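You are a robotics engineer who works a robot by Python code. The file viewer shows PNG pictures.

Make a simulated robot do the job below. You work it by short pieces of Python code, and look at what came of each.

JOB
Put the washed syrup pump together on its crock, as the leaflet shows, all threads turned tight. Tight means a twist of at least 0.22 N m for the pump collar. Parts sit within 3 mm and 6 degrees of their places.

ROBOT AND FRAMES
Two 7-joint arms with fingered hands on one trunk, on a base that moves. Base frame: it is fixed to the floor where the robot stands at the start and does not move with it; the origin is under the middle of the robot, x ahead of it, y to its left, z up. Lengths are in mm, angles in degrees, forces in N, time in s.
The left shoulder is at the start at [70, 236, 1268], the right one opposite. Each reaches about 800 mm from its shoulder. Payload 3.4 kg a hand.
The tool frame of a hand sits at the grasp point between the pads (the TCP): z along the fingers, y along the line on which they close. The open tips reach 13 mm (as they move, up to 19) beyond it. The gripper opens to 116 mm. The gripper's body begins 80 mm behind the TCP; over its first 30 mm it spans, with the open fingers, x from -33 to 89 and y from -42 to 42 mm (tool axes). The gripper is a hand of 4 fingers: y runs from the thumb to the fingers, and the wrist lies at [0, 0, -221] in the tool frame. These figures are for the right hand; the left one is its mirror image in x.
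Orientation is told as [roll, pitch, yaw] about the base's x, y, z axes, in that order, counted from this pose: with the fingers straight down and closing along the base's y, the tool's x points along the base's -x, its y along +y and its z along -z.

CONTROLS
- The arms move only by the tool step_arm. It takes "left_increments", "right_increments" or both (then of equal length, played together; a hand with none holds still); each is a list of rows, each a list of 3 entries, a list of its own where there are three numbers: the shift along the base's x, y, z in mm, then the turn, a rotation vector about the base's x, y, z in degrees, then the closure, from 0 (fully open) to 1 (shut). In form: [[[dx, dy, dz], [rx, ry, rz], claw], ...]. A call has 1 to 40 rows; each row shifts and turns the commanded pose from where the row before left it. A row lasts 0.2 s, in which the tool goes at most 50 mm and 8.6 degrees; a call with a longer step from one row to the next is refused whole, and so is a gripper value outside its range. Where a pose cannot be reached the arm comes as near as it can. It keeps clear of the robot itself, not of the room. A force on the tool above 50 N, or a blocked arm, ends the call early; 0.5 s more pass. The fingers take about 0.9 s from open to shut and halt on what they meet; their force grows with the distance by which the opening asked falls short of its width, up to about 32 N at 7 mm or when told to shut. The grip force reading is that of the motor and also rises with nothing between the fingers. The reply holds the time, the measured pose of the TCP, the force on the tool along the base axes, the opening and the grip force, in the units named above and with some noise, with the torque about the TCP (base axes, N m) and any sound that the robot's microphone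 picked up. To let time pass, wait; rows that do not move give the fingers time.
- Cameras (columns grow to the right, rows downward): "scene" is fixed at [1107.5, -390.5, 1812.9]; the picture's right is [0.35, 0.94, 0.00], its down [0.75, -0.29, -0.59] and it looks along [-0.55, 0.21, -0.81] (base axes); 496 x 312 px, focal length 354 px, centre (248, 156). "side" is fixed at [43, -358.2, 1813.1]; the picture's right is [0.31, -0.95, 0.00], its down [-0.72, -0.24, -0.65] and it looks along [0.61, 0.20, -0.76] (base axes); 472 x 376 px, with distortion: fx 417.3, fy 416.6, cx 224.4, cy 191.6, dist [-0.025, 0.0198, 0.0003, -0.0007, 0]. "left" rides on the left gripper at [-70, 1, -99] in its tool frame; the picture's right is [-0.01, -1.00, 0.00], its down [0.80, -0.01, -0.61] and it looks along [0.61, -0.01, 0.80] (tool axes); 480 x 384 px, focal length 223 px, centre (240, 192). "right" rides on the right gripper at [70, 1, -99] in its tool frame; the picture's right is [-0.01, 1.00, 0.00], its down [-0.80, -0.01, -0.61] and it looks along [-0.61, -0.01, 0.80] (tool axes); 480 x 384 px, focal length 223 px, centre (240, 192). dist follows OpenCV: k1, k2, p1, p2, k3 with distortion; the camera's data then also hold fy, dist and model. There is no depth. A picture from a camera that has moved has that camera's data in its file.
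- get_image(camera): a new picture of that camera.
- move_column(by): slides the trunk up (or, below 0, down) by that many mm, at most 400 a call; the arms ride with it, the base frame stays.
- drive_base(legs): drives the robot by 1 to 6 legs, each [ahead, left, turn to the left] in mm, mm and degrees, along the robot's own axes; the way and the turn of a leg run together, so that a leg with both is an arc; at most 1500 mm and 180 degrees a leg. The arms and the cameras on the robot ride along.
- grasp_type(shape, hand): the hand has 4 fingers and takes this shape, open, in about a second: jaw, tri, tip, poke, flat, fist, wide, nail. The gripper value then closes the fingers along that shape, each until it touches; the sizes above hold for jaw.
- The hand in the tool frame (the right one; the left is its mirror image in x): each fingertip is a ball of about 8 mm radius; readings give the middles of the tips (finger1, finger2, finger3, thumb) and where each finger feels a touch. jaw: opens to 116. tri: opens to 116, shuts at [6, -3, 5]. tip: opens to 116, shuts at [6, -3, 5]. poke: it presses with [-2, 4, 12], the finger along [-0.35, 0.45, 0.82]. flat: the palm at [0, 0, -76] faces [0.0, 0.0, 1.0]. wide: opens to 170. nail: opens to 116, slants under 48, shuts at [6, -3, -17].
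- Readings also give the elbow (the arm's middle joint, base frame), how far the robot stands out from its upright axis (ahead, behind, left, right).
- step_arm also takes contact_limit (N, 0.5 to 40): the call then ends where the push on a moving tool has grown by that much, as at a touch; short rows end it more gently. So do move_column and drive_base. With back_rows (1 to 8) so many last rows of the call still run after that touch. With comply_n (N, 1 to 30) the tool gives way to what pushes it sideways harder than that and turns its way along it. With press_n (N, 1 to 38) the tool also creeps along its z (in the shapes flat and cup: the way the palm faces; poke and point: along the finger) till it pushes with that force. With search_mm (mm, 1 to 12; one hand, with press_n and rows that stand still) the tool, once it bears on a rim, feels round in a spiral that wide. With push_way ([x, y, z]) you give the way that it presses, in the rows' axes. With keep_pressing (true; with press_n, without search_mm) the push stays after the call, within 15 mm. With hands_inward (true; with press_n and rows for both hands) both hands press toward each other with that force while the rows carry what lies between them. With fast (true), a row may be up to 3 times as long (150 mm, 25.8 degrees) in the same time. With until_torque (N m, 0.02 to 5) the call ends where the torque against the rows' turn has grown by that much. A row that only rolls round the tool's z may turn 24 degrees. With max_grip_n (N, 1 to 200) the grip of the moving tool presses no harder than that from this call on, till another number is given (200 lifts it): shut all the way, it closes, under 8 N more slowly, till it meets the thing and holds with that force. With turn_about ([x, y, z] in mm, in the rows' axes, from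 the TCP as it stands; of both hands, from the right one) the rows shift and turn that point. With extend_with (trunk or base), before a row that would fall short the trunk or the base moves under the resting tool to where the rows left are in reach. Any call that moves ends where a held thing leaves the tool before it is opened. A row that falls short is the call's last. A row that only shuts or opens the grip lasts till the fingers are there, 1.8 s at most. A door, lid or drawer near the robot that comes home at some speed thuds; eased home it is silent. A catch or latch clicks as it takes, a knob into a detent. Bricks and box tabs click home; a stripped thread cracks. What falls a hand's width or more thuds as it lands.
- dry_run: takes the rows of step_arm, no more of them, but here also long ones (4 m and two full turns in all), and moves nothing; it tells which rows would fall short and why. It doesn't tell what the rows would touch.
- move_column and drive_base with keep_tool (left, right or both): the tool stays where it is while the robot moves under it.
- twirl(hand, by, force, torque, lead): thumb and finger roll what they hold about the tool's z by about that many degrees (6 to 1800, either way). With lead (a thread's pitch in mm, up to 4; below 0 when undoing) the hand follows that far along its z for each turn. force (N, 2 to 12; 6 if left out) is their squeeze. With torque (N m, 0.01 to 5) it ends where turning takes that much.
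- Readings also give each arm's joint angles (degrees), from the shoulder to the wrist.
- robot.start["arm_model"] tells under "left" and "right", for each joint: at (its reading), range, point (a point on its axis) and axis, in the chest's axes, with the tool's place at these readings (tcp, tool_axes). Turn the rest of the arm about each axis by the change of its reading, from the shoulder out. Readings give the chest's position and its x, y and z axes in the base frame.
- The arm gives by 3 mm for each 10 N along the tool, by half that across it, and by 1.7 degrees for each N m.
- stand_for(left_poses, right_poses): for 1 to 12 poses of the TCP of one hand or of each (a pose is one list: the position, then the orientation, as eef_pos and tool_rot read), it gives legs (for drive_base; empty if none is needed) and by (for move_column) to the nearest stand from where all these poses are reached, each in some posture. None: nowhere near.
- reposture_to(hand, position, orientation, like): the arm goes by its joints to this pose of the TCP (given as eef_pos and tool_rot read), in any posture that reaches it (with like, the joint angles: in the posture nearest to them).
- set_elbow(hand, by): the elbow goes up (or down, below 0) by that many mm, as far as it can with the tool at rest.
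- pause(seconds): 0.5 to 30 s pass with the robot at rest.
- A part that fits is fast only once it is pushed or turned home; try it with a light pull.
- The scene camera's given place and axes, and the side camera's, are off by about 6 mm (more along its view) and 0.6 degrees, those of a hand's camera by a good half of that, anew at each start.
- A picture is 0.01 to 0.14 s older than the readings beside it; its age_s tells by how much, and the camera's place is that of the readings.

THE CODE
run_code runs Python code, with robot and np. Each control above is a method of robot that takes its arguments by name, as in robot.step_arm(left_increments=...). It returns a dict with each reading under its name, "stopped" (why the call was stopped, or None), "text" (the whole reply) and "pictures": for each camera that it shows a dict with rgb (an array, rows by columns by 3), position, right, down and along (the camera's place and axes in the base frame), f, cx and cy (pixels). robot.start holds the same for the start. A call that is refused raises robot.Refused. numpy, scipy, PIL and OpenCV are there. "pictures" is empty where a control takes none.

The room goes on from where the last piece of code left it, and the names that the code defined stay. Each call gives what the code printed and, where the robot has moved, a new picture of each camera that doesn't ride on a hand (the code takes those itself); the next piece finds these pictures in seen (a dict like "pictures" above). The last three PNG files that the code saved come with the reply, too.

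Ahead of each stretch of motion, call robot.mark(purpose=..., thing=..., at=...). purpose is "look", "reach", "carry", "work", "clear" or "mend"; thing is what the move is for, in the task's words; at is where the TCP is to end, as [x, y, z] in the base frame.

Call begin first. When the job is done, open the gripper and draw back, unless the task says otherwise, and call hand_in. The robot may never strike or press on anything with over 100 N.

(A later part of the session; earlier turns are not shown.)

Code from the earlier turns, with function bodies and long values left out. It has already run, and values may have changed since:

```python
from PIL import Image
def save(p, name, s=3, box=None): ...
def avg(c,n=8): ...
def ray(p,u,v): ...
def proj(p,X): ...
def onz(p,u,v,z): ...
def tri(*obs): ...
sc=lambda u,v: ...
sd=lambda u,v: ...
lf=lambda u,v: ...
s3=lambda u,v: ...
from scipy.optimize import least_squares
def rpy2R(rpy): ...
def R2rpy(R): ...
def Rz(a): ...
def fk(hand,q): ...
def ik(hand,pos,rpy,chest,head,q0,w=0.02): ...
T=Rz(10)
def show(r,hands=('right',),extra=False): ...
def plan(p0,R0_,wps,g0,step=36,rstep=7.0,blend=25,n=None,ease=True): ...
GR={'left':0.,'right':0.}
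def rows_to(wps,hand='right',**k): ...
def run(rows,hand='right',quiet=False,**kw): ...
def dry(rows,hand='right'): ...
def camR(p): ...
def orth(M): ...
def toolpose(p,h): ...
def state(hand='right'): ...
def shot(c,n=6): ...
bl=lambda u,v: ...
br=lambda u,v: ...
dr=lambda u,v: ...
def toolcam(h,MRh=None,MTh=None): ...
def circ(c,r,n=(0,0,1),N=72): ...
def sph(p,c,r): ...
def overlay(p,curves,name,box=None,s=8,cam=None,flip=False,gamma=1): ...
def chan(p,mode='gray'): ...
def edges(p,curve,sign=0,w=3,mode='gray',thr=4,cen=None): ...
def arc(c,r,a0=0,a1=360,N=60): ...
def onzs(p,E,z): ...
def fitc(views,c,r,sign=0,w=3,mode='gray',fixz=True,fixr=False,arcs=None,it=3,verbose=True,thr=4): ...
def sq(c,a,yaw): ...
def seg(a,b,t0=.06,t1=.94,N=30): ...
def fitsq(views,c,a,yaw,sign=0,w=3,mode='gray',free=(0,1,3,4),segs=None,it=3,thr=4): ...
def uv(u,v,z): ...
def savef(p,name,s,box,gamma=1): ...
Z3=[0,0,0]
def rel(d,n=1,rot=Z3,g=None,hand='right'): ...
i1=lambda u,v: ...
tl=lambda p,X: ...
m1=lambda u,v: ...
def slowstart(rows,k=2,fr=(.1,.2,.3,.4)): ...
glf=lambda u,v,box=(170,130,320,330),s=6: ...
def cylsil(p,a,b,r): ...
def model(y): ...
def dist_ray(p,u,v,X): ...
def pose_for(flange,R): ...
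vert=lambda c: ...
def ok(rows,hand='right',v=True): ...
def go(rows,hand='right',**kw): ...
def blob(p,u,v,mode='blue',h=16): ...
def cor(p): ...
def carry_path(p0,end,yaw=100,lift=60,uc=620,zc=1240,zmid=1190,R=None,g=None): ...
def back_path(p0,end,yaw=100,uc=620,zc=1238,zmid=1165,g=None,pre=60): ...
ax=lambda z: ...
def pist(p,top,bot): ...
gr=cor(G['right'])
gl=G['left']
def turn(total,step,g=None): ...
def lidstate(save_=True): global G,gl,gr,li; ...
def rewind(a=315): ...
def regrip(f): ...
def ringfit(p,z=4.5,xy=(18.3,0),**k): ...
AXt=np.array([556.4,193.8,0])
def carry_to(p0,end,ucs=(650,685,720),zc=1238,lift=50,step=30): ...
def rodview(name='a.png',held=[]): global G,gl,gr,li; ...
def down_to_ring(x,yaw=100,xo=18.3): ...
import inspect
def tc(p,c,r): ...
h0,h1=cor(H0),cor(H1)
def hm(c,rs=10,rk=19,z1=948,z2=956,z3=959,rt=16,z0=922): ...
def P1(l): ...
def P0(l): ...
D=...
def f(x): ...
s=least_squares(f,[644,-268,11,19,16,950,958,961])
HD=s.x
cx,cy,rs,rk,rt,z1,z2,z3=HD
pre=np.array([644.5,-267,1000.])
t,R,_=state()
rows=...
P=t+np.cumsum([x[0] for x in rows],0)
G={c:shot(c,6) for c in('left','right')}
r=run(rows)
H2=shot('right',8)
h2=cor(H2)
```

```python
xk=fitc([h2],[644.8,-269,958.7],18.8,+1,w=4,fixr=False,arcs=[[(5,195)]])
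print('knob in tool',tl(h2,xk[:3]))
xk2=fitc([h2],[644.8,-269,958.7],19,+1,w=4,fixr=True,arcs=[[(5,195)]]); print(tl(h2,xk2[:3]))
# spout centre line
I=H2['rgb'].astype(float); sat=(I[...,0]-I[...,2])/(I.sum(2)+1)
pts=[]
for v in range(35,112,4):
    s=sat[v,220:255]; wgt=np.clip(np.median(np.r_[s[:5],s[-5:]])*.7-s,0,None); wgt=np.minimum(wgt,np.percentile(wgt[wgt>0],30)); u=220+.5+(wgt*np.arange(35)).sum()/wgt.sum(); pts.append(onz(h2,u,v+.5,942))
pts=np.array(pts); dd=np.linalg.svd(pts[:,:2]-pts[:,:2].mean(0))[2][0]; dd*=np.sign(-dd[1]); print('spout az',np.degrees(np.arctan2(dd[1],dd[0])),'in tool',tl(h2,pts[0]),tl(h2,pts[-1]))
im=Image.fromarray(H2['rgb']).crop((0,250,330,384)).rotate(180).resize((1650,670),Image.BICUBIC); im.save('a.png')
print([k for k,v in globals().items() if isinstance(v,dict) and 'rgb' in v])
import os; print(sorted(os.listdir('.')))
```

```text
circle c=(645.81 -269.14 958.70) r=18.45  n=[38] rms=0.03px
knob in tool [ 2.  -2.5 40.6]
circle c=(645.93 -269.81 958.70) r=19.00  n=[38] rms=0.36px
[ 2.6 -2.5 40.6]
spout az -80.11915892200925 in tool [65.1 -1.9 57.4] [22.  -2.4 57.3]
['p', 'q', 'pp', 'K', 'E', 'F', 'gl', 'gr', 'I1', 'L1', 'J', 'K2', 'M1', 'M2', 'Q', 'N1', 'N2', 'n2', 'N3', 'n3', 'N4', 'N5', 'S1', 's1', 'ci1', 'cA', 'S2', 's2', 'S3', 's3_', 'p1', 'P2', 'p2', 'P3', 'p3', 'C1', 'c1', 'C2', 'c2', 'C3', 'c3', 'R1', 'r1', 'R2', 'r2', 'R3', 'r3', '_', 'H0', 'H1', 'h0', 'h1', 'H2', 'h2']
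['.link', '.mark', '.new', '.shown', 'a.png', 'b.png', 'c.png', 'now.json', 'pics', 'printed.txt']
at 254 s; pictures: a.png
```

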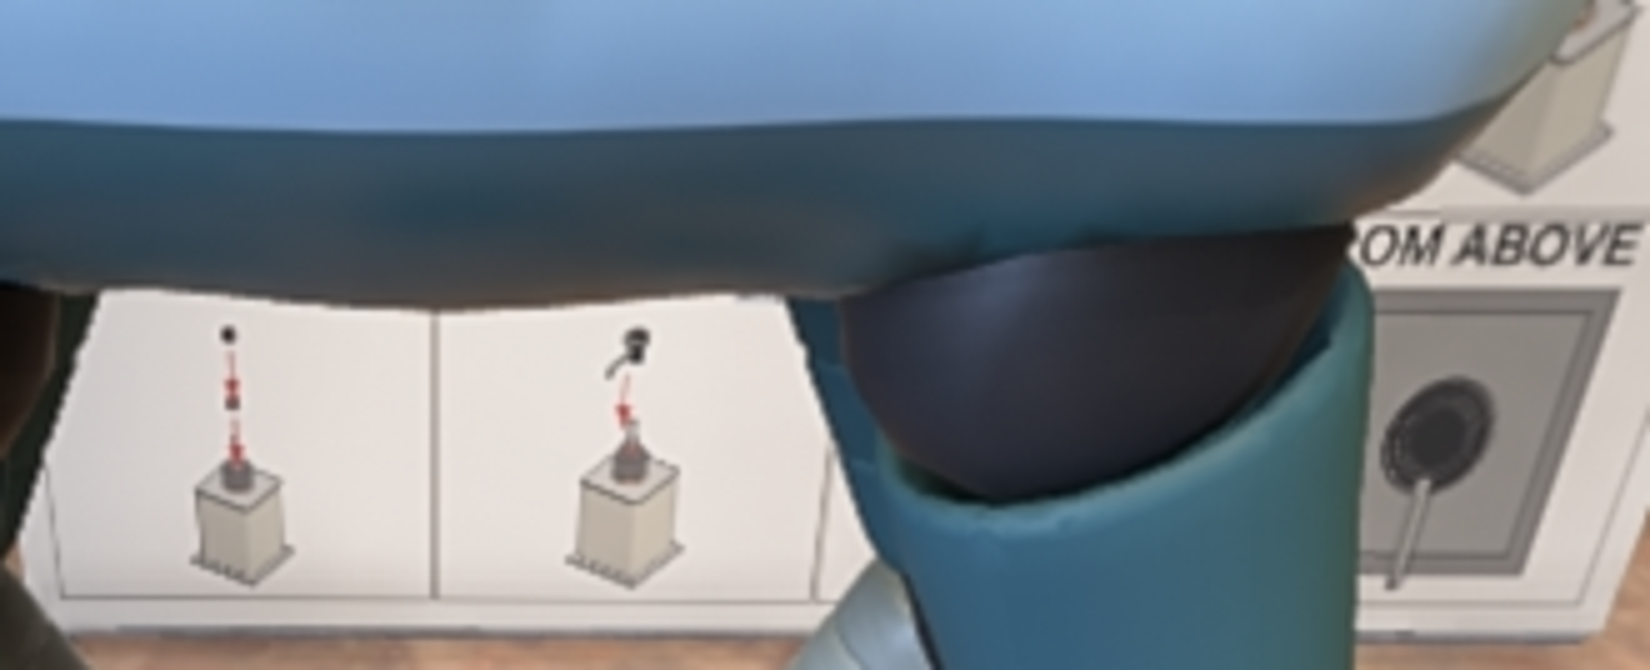

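```python
def f2(x):
    cx,cy,rs,rk,rt,z1,z2,z3=x[:8]; o=[]
    for p,k,U in D:
        off=x[8:10] if p is h0 else np.zeros(2)
        z,r={'z0':(922,rs),'z1':(z1,rk),'z2':(z2,rk),'z3':(z3,rt)}[k]
        for u,v in U:
            X=onz(p,u,v,z); o.append(np.hypot(X[0]-cx-off[0],X[1]-cy-off[1])-r)
    return o
s=least_squares(f2,np.r_[HD,0,0]); print(s.x.round(2),np.std(s.fun))
J_=s.jac; print(np.sqrt(np.diag(np.linalg.inv(J_.T@J_)))*np.std(s.fun))
overlay(h2,hm(xk[:2],12,18.45,950.7,958.7,961.9,15),'b.png',(200,105,275,180),13,gamma=.6)
```

```text
[ 645.1 -267.4   11.9   18.7   15.1  949.8  957.9  961.    -0.7    1.6] 0.17932712915974838
[0.1 0.1 0.1 0.1 0.1 0.3 0.2 0.3 0.1 0.1]
b.png box (200, 105, 275, 180) s 13
at 254 s; pictures: b.png
```

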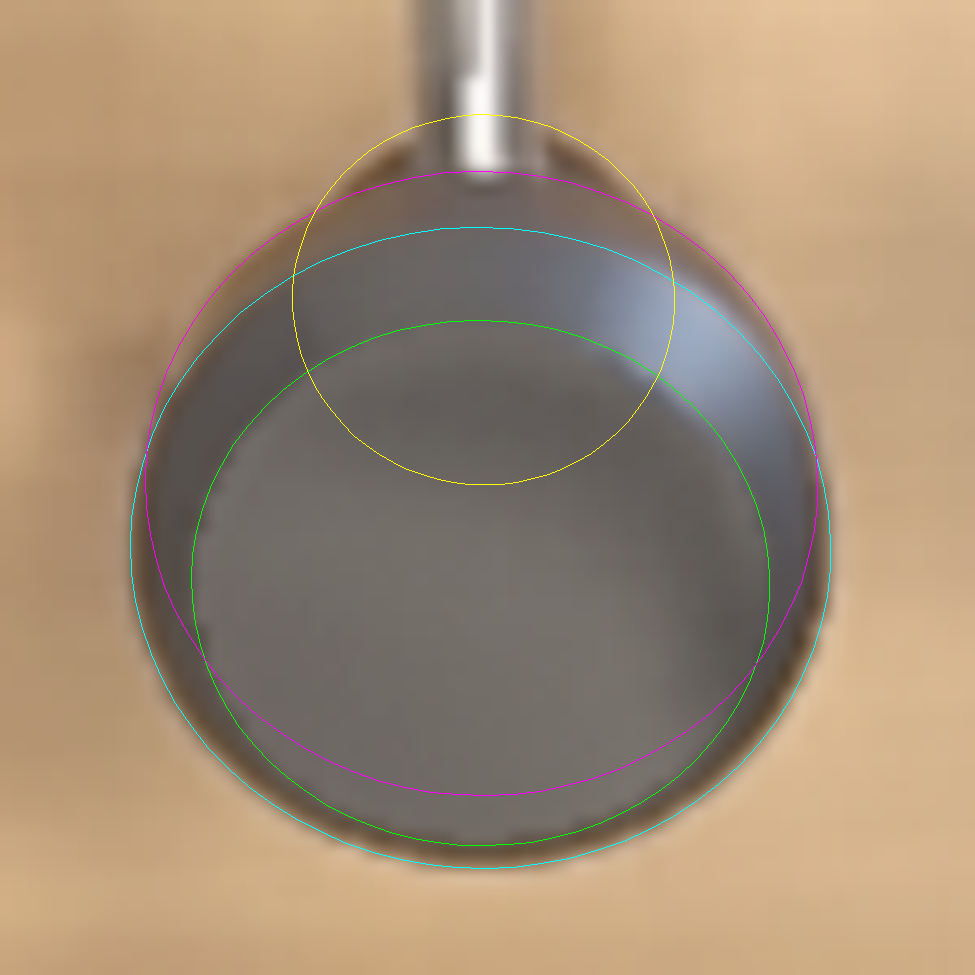

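```python
t,R,_=state()
d=h2['R']@[2.5,-2.5,0]; d[2]=0
r=run(rel(d+[0,0,-18],1,g=.6)+rel([0,0,-14],1,g=.6)+rel([0,0,-8],1,g=.6))
H3=shot('right',8); h3=cor(H3); print(h3['tcp'],R2rpy(h3['R']))
def knobfit(p,guess=(0,0,2),r=18.6):
    c=p['tcp']+p['R']@np.array(guess,float)
    x=fitc([p],c,r,+1,w=4,fixz=False,fixr=True,arcs=[[(-15,20),(65,135),(180,215)]]); d=tl(p,x[:3]); print('band top centre in tool',d); return x,d
xk,dk=knobfit(h3)
z=xk[2]; overlay(h3,hm(xk[:2],12,18.6,z-8,z,z+3.1,15,z-36),'b.png',(180,100,305,235),8,gamma=.6)
```

```text
t 254.8 stopped: None
  right pos [644.8, -268.5, 960.7] rot [0.3, 0.1, 100.3] F [-0.5, 0.1, 0.4] M [0.01, -0.01, 0.0] gap 45.7 grip 0.0
    q [-47.2, 54.3, 50.5, 81.7, -113.1, 84.7, -10.0] elbow [344.0, -240.8, 1220.9] tips [[18.6, 30.7, 4.6], [-18.7, 30.8, 5.5], [-18.2, -30.7, 5.3], [17.9, -31.4, 5.0]]
  > right joints allow a turn about the tool's z of: [200.0, -160.0]
[ 646.2 -270.3  961.3] [  0.3   0.  100.1]
circle c=(645.85 -269.37 959.92) r=18.60  n=[30] rms=0.15px
band top centre in tool [-1.   0.1  1.3]
b.png box (180, 100, 305, 235) s 8
at 255 s; pictures: scene, side, b.png
```

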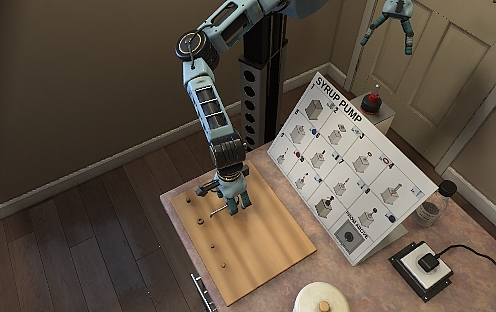

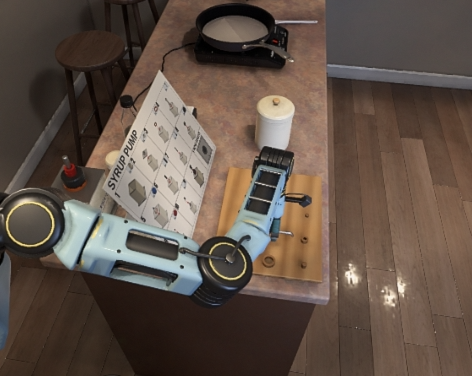

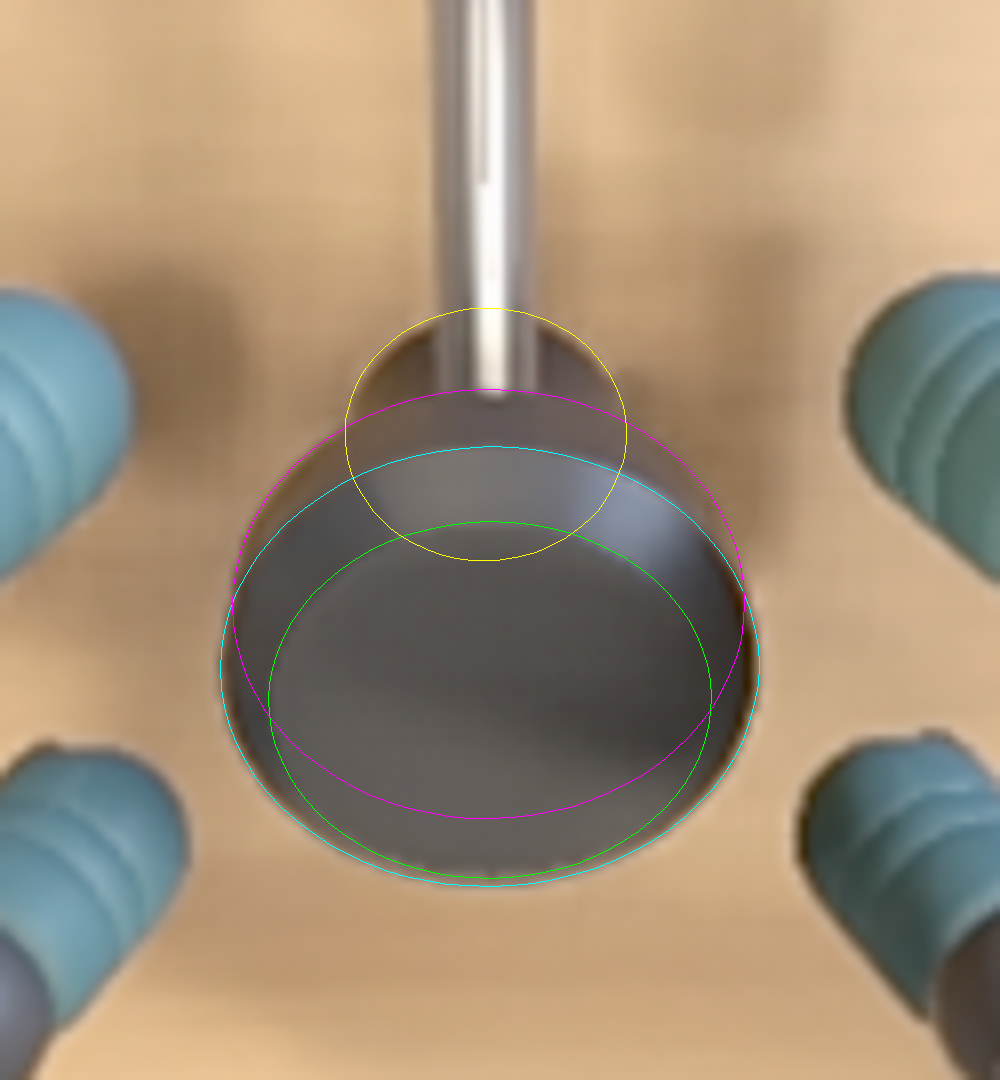

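```python
r=run(rel(Z3,3,g=.95),max_grip_n=7)
H4=shot('right',8); h4=cor(H4)
def knobfit(p,guess=(-.5,0,1.5),r=18.6,arcs=[(-5,25),(80,120),(175,205)]):
    c=p['tcp']+p['R']@np.array(guess,float)
    x=fitc([p],c,r,+1,w=4,fixz=False,fixr=True,arcs=[arcs]); d=tl(p,x[:3]); print('band top centre in tool',d); return x,d
def headov(p,dk,name='b.png',box=(180,20,305,235),s=5):
    d=np.array(dk); overlay(p,[tc(p,d+[0,0,-3.1],15),tc(p,d,18.6),tc(p,d+[0,0,8],18.6),tc(p,d+[0,0,36],12),np.array([p['tcp']+p['R']@(d+[x,0,16]) for x in (12,70)])],name,box,s,gamma=.6)
xk,dk=knobfit(h4); headov(h4,dk)
```

```text
t 256.4 stopped: None
  right pos [644.8, -268.5, 960.5] rot [0.2, 0.1, 100.2] F [0.2, 0.5, 0.1] M [0.01, 0.0, -0.02] gap 19.6 grip 6.9
    q [-47.2, 54.2, 50.6, 81.8, -113.1, 84.7, -10.0] elbow [344.0, -240.8, 1220.9] tips [[18.0, 14.9, 3.3], [-18.8, 17.2, 3.7], [-18.4, -17.1, 4.5], [20.0, -15.2, 3.9]]
  > right_touch: [[13.8, 11.1, 4.3], [-14.4, 11.5, 3.5], [-14.0, -12.8, 4.1], [14.1, -11.3, 3.9]]
  > right joints allow a turn about the tool's z of: [200.0, -160.0]
circle c=(646.39 -270.45 961.34) r=18.60  n=[24] rms=0.18px
band top centre in tool [ 0.2 -0.2 -0.3]
b.png box (180, 20, 305, 235) s 5
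at 256 s; pictures: scene, side, b.png
```

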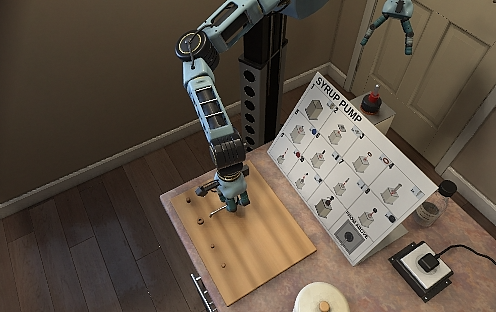

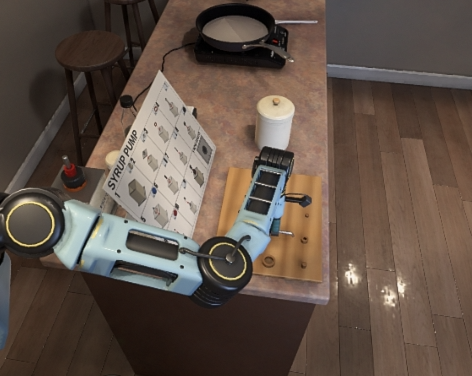

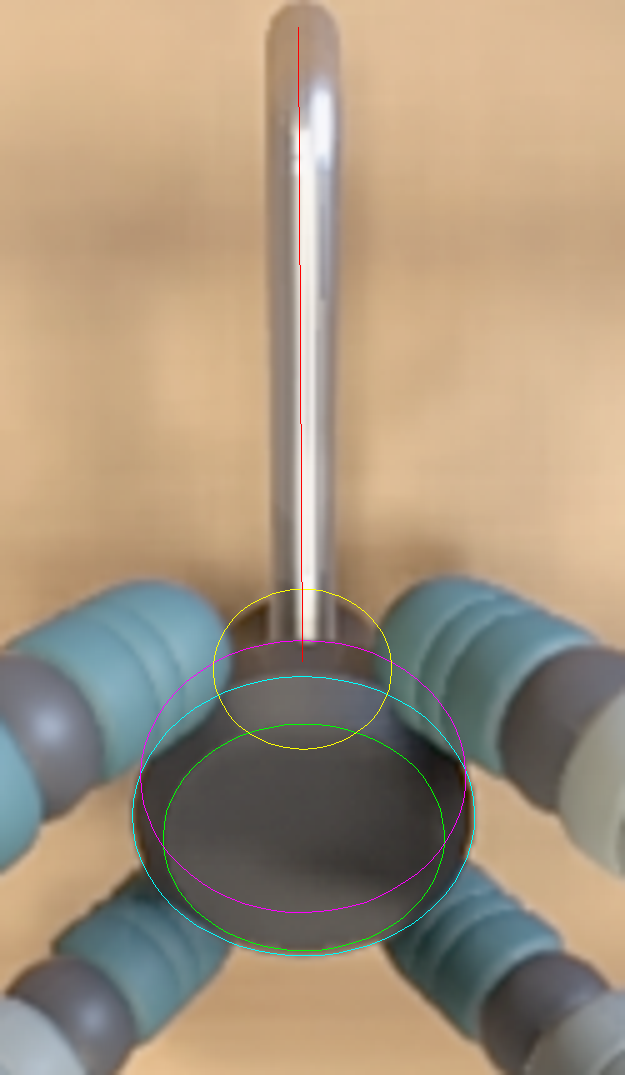

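```python
endHead=AXt+[0,0,1142+37+13]
robot.mark(purpose='carry',thing='head with spout',at=endHead.tolist())
r=run(rel([0,0,6],1)+rel([0,0,39],3))
H5=shot('right',8); h5=cor(H5)
xk,dk=knobfit(h5); headov(h5,dk); save(H5,'a.png',2)
```

```text
t 257.7 stopped: None
  right pos [645.3, -266.8, 1005.5] rot [0.1, 0.1, 100.2] F [0.2, 0.7, 0.0] M [0.0, -0.01, -0.01] gap 19.1 grip 6.7
    q [-49.9, 54.4, 58.6, 86.1, -112.3, 91.4, -9.1] elbow [339.1, -245.7, 1232.0] tips [[18.0, 14.9, 3.3], [-19.1, 16.0, 3.2], [-18.4, -17.1, 4.5], [20.0, -15.2, 3.9]]
  > right_touch: [[13.7, 10.5, 4.1], [-14.3, 12.1, 4.1], [-14.0, -11.9, 3.7], [14.9, -12.3, 3.7]]
  > right joints allow a turn about the tool's z of: [200.0, -160.0]
circle c=(647.30 -268.32 1005.83) r=18.60  n=[24] rms=0.10px
band top centre in tool [ 0.1 -0.1 -0.1]
b.png box (180, 20, 305, 235) s 5
at 258 s; pictures: scene, side, b.png, a.png
```

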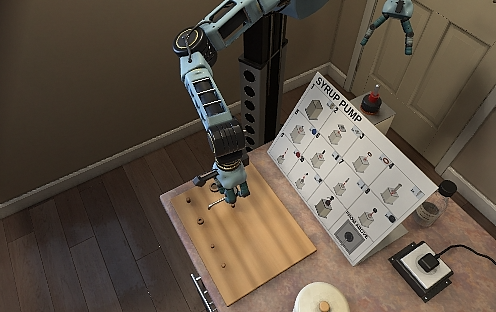

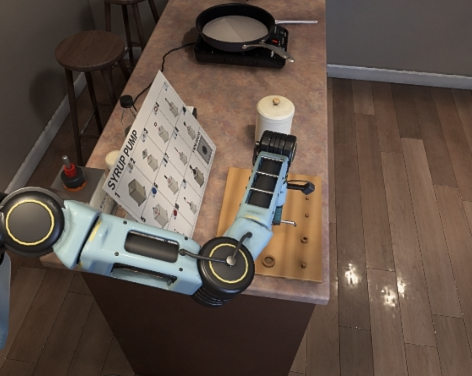

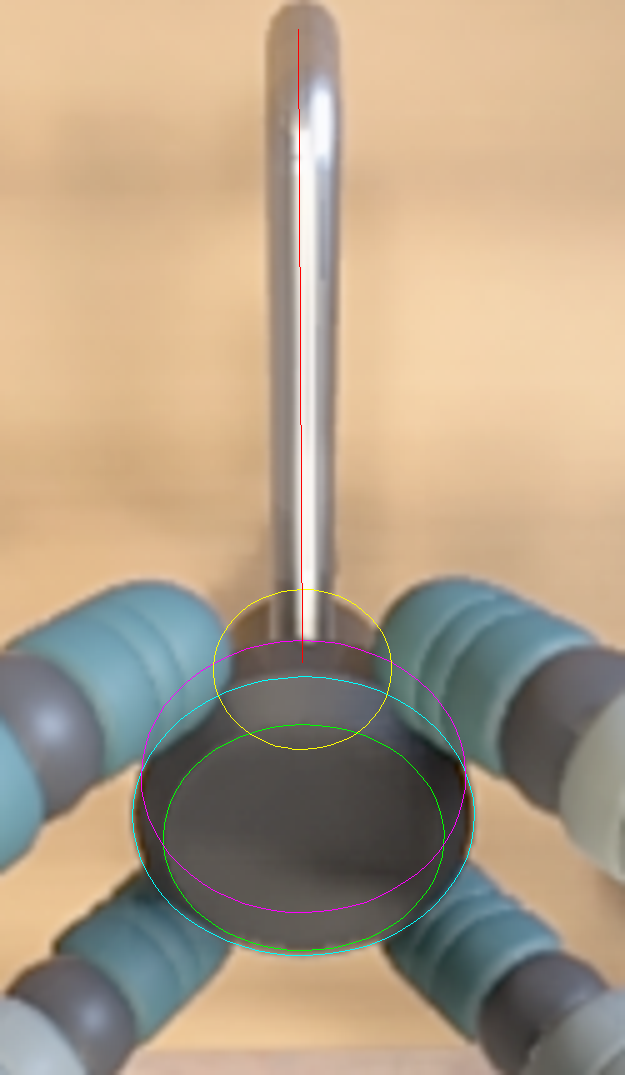

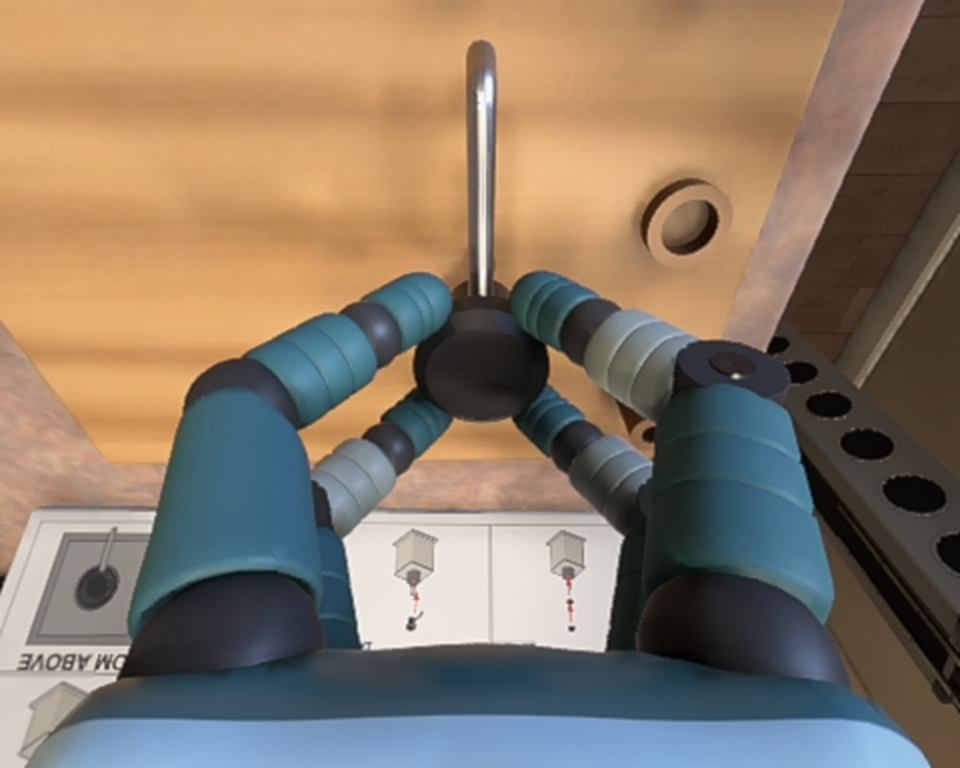

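```python
t,R,_=state()
endHead=np.array([556.9,194.2,1193.])
rows=carry_to(t,endHead,ucs=(620,650,685,720),zc=1252,lift=15)
P=t+np.cumsum([x[0] for x in rows],0); Q_=(T.T@P.T).T
print(len(rows)); 
for off,nm in (((0,0,-39),'stem'),((0,-76,-30),'spout')):
    W=Q_+off; Wf=np.array([np.interp(np.linspace(0,len(W)-1,400),np.arange(len(W)),W[:,i]) for i in range(3)]).T
    print(nm,'min dist to leaflet top',np.min(np.hypot(Wf[:,1]+43,Wf[:,2]-1184)))
print(Q_.round(0).tolist())
```

```text
23
stem min dist to leaflet top 28.934490970028932
spout min dist to leaflet top 33.97825745026516
[[592.0, -373.0, 1019.0], [594.0, -362.0, 1045.0], [597.0, -349.0, 1071.0], [601.0, -335.0, 1096.0], [604.0, -319.0, 1120.0], [606.0, -299.0, 1138.0], [608.0, -274.0, 1154.0], [610.0, -249.0, 1168.0], [612.0, -224.0, 1182.0], [613.0, -199.0, 1196.0], [615.0, -173.0, 1211.0], [617.0, -148.0, 1225.0], [618.0, -123.0, 1238.0], [618.0, -96.0, 1248.0], [615.0, -68.0, 1252.0], [611.0, -40.0, 1252.0], [607.0, -11.0, 1252.0], [603.0, 18.0, 1251.0], [596.0, 45.0, 1246.0], [589.0, 71.0, 1238.0], [584.0, 88.0, 1223.0], [582.0, 93.0, 1204.0], [582.0, 95.0, 1193.0]]
at 258 s; pictures: scene, side
```

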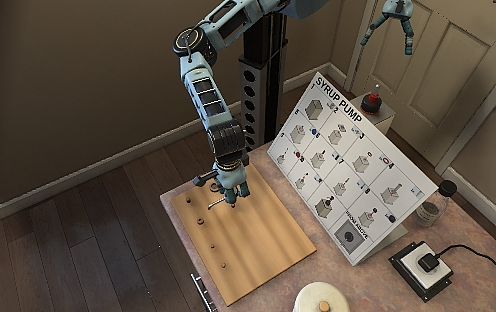

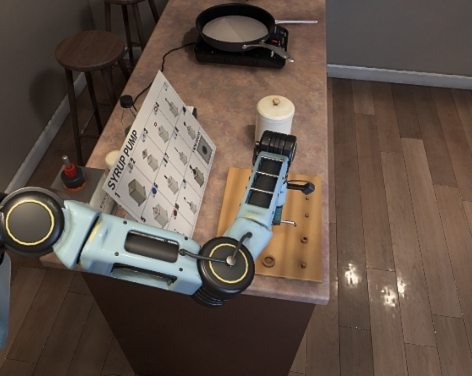

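```python
r=go(rows)
rodview()
xk,dk=knobfit(gr); headov(gr,dk,'c.png')
save(gr,'a.png',2); savef(gl,'b.png',9,(170,140,290,300),.8)
```

```text
t 262.9 stopped: None
  right pos [554.9, 194.9, 1194.4] rot [0.2, 0.2, 100.2] F [0.5, 0.4, -0.3] M [0.0, 0.0, -0.02] gap 19.0 grip 6.7
    q [-48.1, 120.2, 59.0, 120.0, -69.5, 86.0, 78.2] elbow [517.4, -107.5, 1428.2] tips [[18.0, 14.9, 3.3], [-19.1, 16.0, 3.2], [-18.9, -16.6, 4.1], [20.0, -15.2, 3.9]]
  > right_touch: [[13.3, 10.7, 3.7], [-13.8, 11.8, 4.1], [-14.8, -12.5, 3.6], [14.2, -11.4, 3.5]]
  > right joints allow a turn about the tool's z of: [110.0, -250.0]
[ 555.8  194.9 1193.3] [  0.2   0.1 100.1]
square c=(557.19 194.57 1050.15) a=110.00 yaw=9.67 n=95 rms=0.13
rod top in tool [ 0.5 -1.5 51.6]
circle c=(556.04 194.66 1194.38) r=18.60  n=[23] rms=0.17px
band top centre in tool [ 0.3 -0.2 -1.1]
c.png box (180, 20, 305, 235) s 5
at 263 s; pictures: scene, side, c.png, a.png, b.png
```

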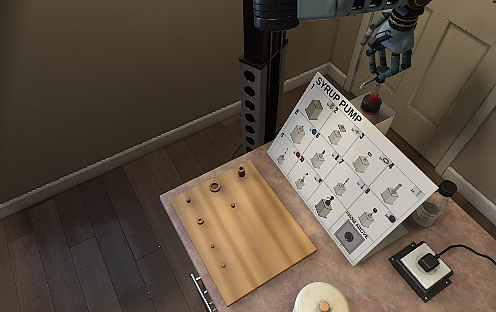

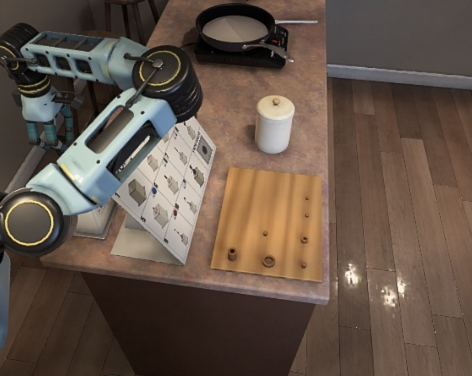

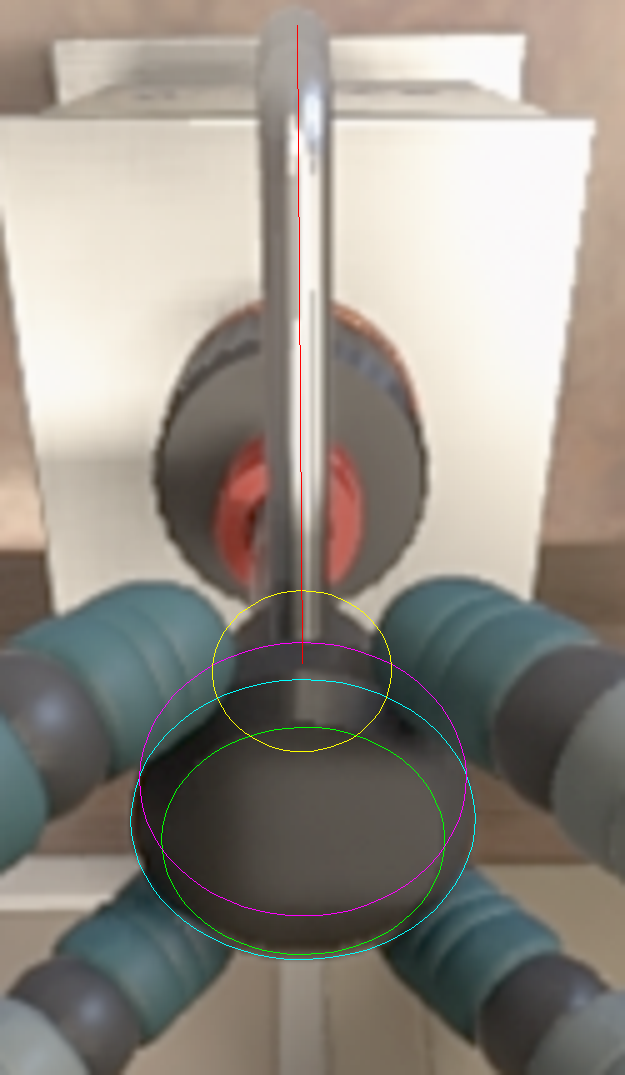

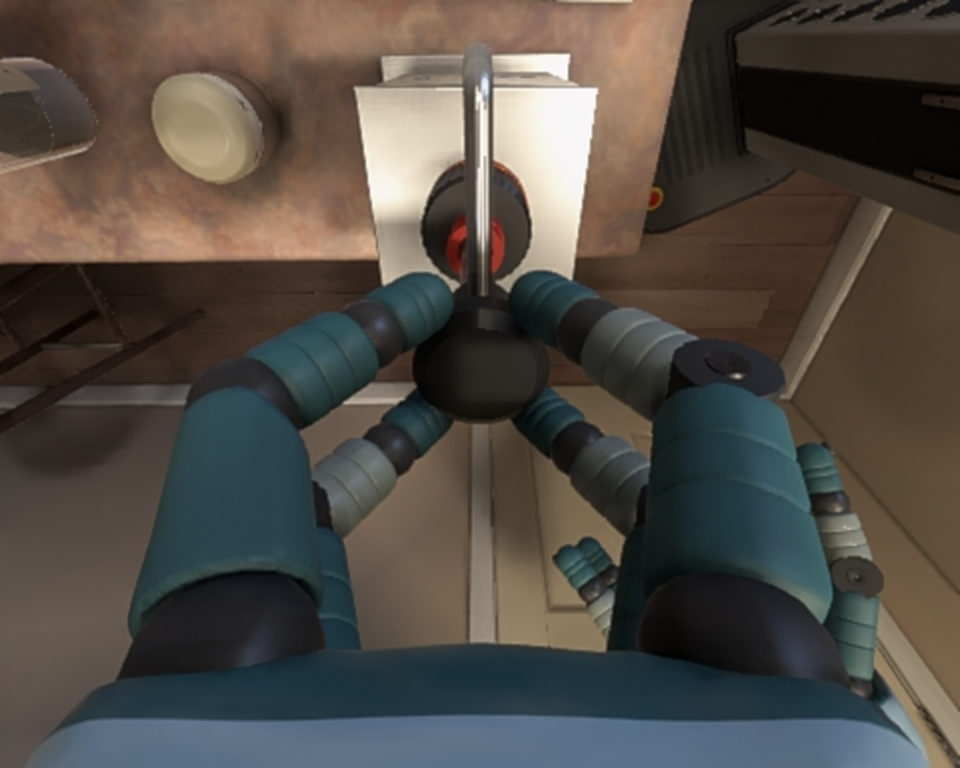

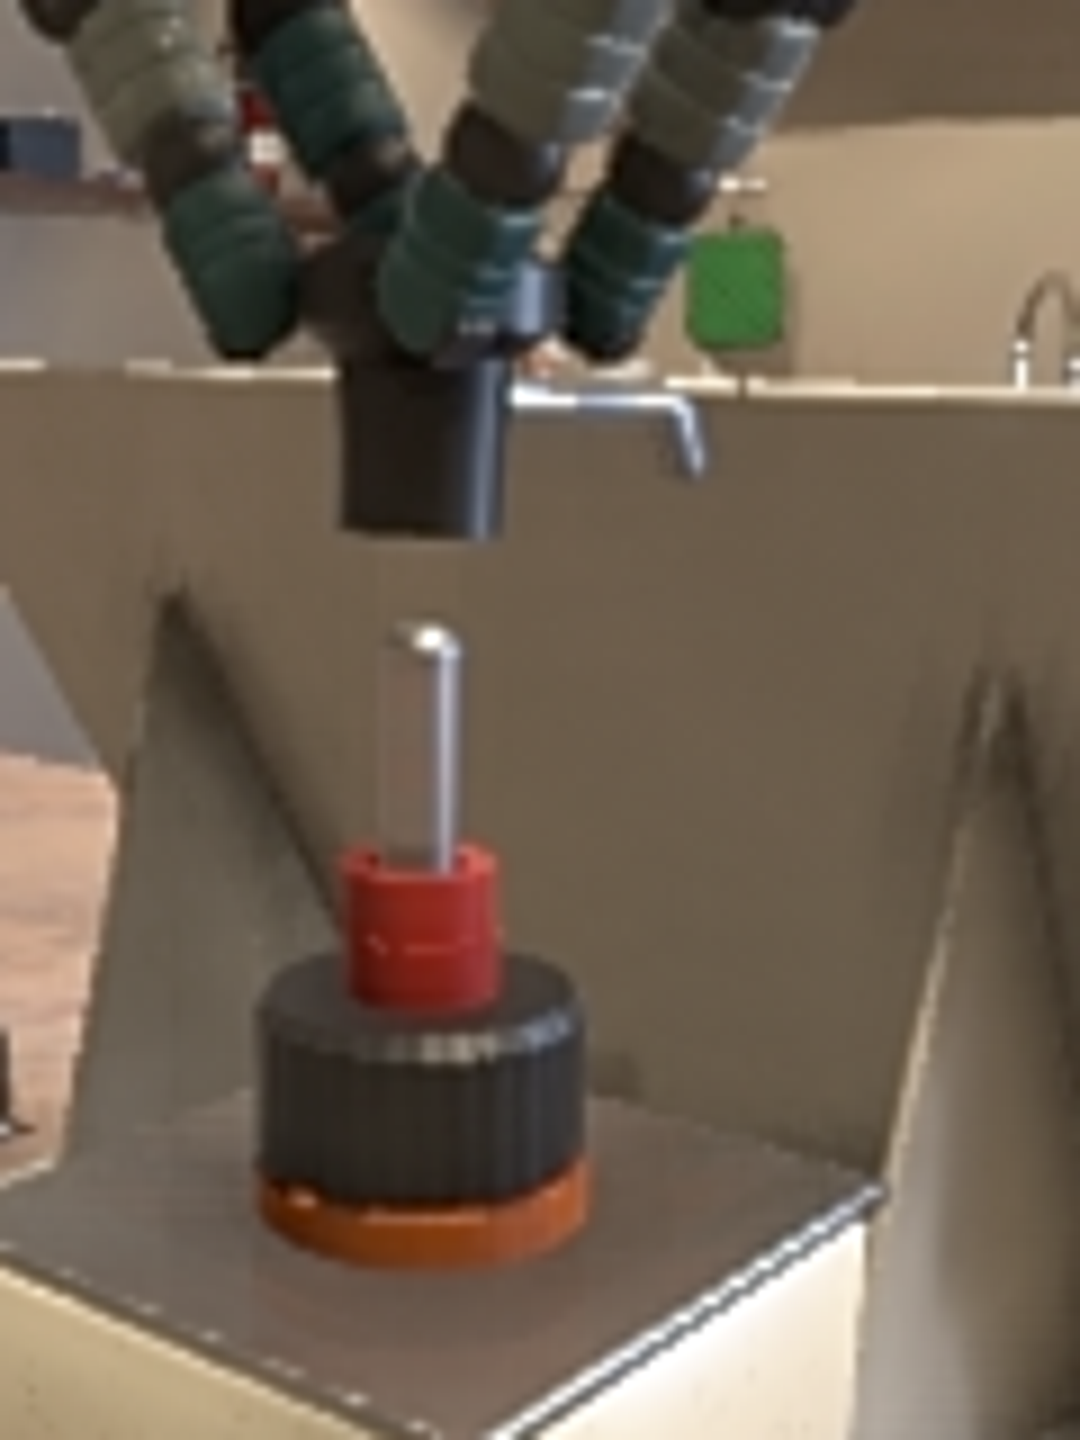

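```python
GH=G; ghl,ghr=gl,gr
I=gl['rgb'].astype(float).mean(2)
def prof(v0,v1,u0=228,u1=258): 
    return I[v0:v1,u0:u1].mean(0)
# flipped picture: box (170,140,290,300), 9x : u=290-x/9, v=300-y/9
np.set_printoptions(linewidth=200)
for nm,(y0,y1) in dict(stem=(440,520),rodtop=(680,740),rodlow=(780,830),ring=(900,935),collar=(1080,1160)).items():
    v0,v1=int(300-y1/9),int(300-y0/9); print(nm,v0,v1,prof(v0,v1,222,264).round(0).astype(int).tolist())
for z in (1158,1135,1120,1100,1070): print(z,proj(gl,ax(z)).round(2), np.linalg.norm(ax(z)-gl['position']).round(1))
print(gl['position'],gl['right'])
overlay(gr,[tc(gr,(0.2,-.2,38),12),circ(ax(1106),12),circ(ax(1106),6),circ(ax(1120),6),circ(ax(1142),6),circ(ax(1084),26)],'a.png',(205,70,275,160),12,gamma=.6)
```

```text
stem 242 251 [70, 70, 70, 71, 71, 71, 71, 71, 71, 71, 72, 72, 48, 73, 91, 57, 35, 28, 23, 18, 17, 17, 16, 17, 17, 18, 18, 19, 17, 27, 65, 78, 75, 75, 75, 75, 75, 75, 76, 77, 76, 76]
rodtop 217 224 [72, 72, 71, 71, 72, 71, 71, 72, 71, 71, 71, 71, 72, 73, 73, 72, 73, 120, 171, 103, 80, 79, 79, 78, 77, 79, 73, 72, 73, 72, 71, 70, 70, 69, 68, 65, 61, 58, 54, 49, 42, 37]
rodlow 207 213 [71, 71, 71, 72, 72, 72, 72, 72, 72, 73, 73, 73, 72, 73, 73, 72, 72, 101, 150, 98, 79, 78, 78, 77, 76, 78, 69, 69, 70, 68, 64, 60, 56, 52, 47, 40, 38, 38, 41, 46, 49, 52]
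ring 196 200 [71, 71, 71, 71, 71, 71, 71, 71, 72, 71, 70, 72, 80, 80, 73, 76, 69, 62, 58, 55, 53, 52, 51, 48, 45, 41, 37, 32, 31, 39, 42, 52, 64, 68, 69, 64, 64, 66, 69, 72, 73, 74]
collar 171 180 [70, 72, 77, 52, 41, 39, 37, 36, 41, 34, 30, 35, 32, 27, 27, 30, 27, 24, 25, 27, 26, 25, 26, 27, 26, 25, 25, 26, 25, 24, 24, 24, 23, 23, 23, 24, 26, 25, 35, 64, 86, 84]
1158 [241.2 242. ] 298.1
1135 [241.3 224.4] 301.0
1120 [241.3 213.4] 303.8
1100 [241.4 199.2] 308.7
1070 [241.5 178.9] 318.2
[ 334.   390.4 1184. ] [ 0.7  0.7 -0. ]
a.png box (205, 70, 275, 160) s 12
at 263 s; pictures: a.png
```

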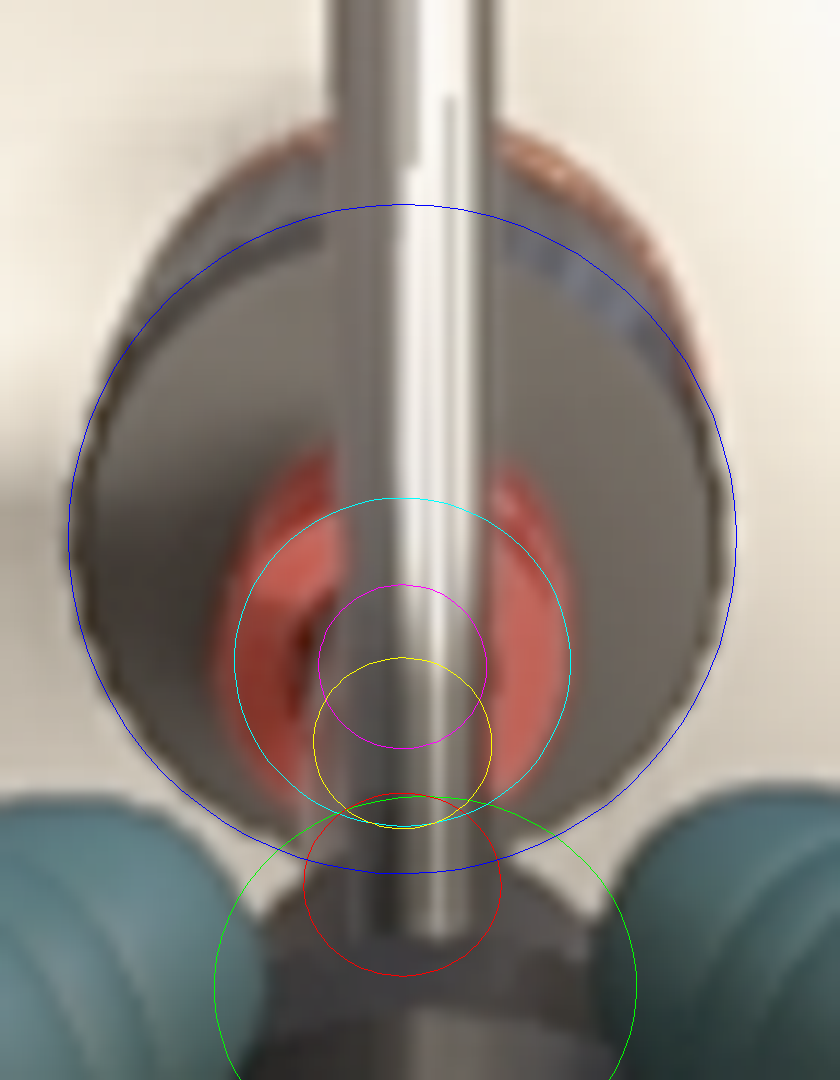

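```python
t,R,_=state()
d=R@[1.5,-1.5,0]; d[2]=0
robot.mark(purpose='carry',thing='head with spout',at=[t[0]+d[0],t[1]+d[1],1160])
r=run(rel(d+[0,0,-6],1,rot=[0,0,-.3])+rel([0,0,-5],1)+rel([0,0,-27],9),contact_limit=2.5)
G={c:shot(c,8) for c in('left','right')}; gr=cor(G['right']); gl=G['left']
xk,dk=knobfit(gr); headov(gr,dk,'c.png'); savef(gl,'b.png',9,(170,140,290,300),.8)
```

```text
t 264.7 stopped: stopped in row 6 (right hand): the force on the tool changed by as much as was asked; the commanded pose now lies on the row's line, as far along as the tool got
  right pos [557.8, 192.1, 1175.7] rot [0.5, 0.1, 99.6] F [0.9, 0.2, -1.8] M [0.01, 0.02, 0.02] gap 18.5 grip 6.8
    q [-47.3, 120.3, 54.6, 120.7, -70.9, 82.6, 78.1] elbow [515.4, -108.7, 1425.8] tips [[18.0, 14.9, 3.3], [-19.1, 16.0, 3.2], [-18.9, -16.6, 4.1], [17.8, -15.3, 4.0]]
  > right_touch: [[13.2, 11.1, 3.8], [-14.4, 12.1, 4.1], [-14.5, -12.3, 3.5], [13.8, -10.8, 4.5]]
  > right joints allow a turn about the tool's z of: [110.0, -250.0]
  > stopped in row 6 (right hand): the force on the tool changed by as much as was asked; the commanded pose now lies on the row's line, as far along as the tool got
circle c=(558.60 192.78 1176.47) r=18.60  n=[24] rms=0.21px
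band top centre in tool [ 0.2 -0.2 -1.1]
c.png box (180, 20, 305, 235) s 5
at 265 s; pictures: scene, side, c.png, b.png
```

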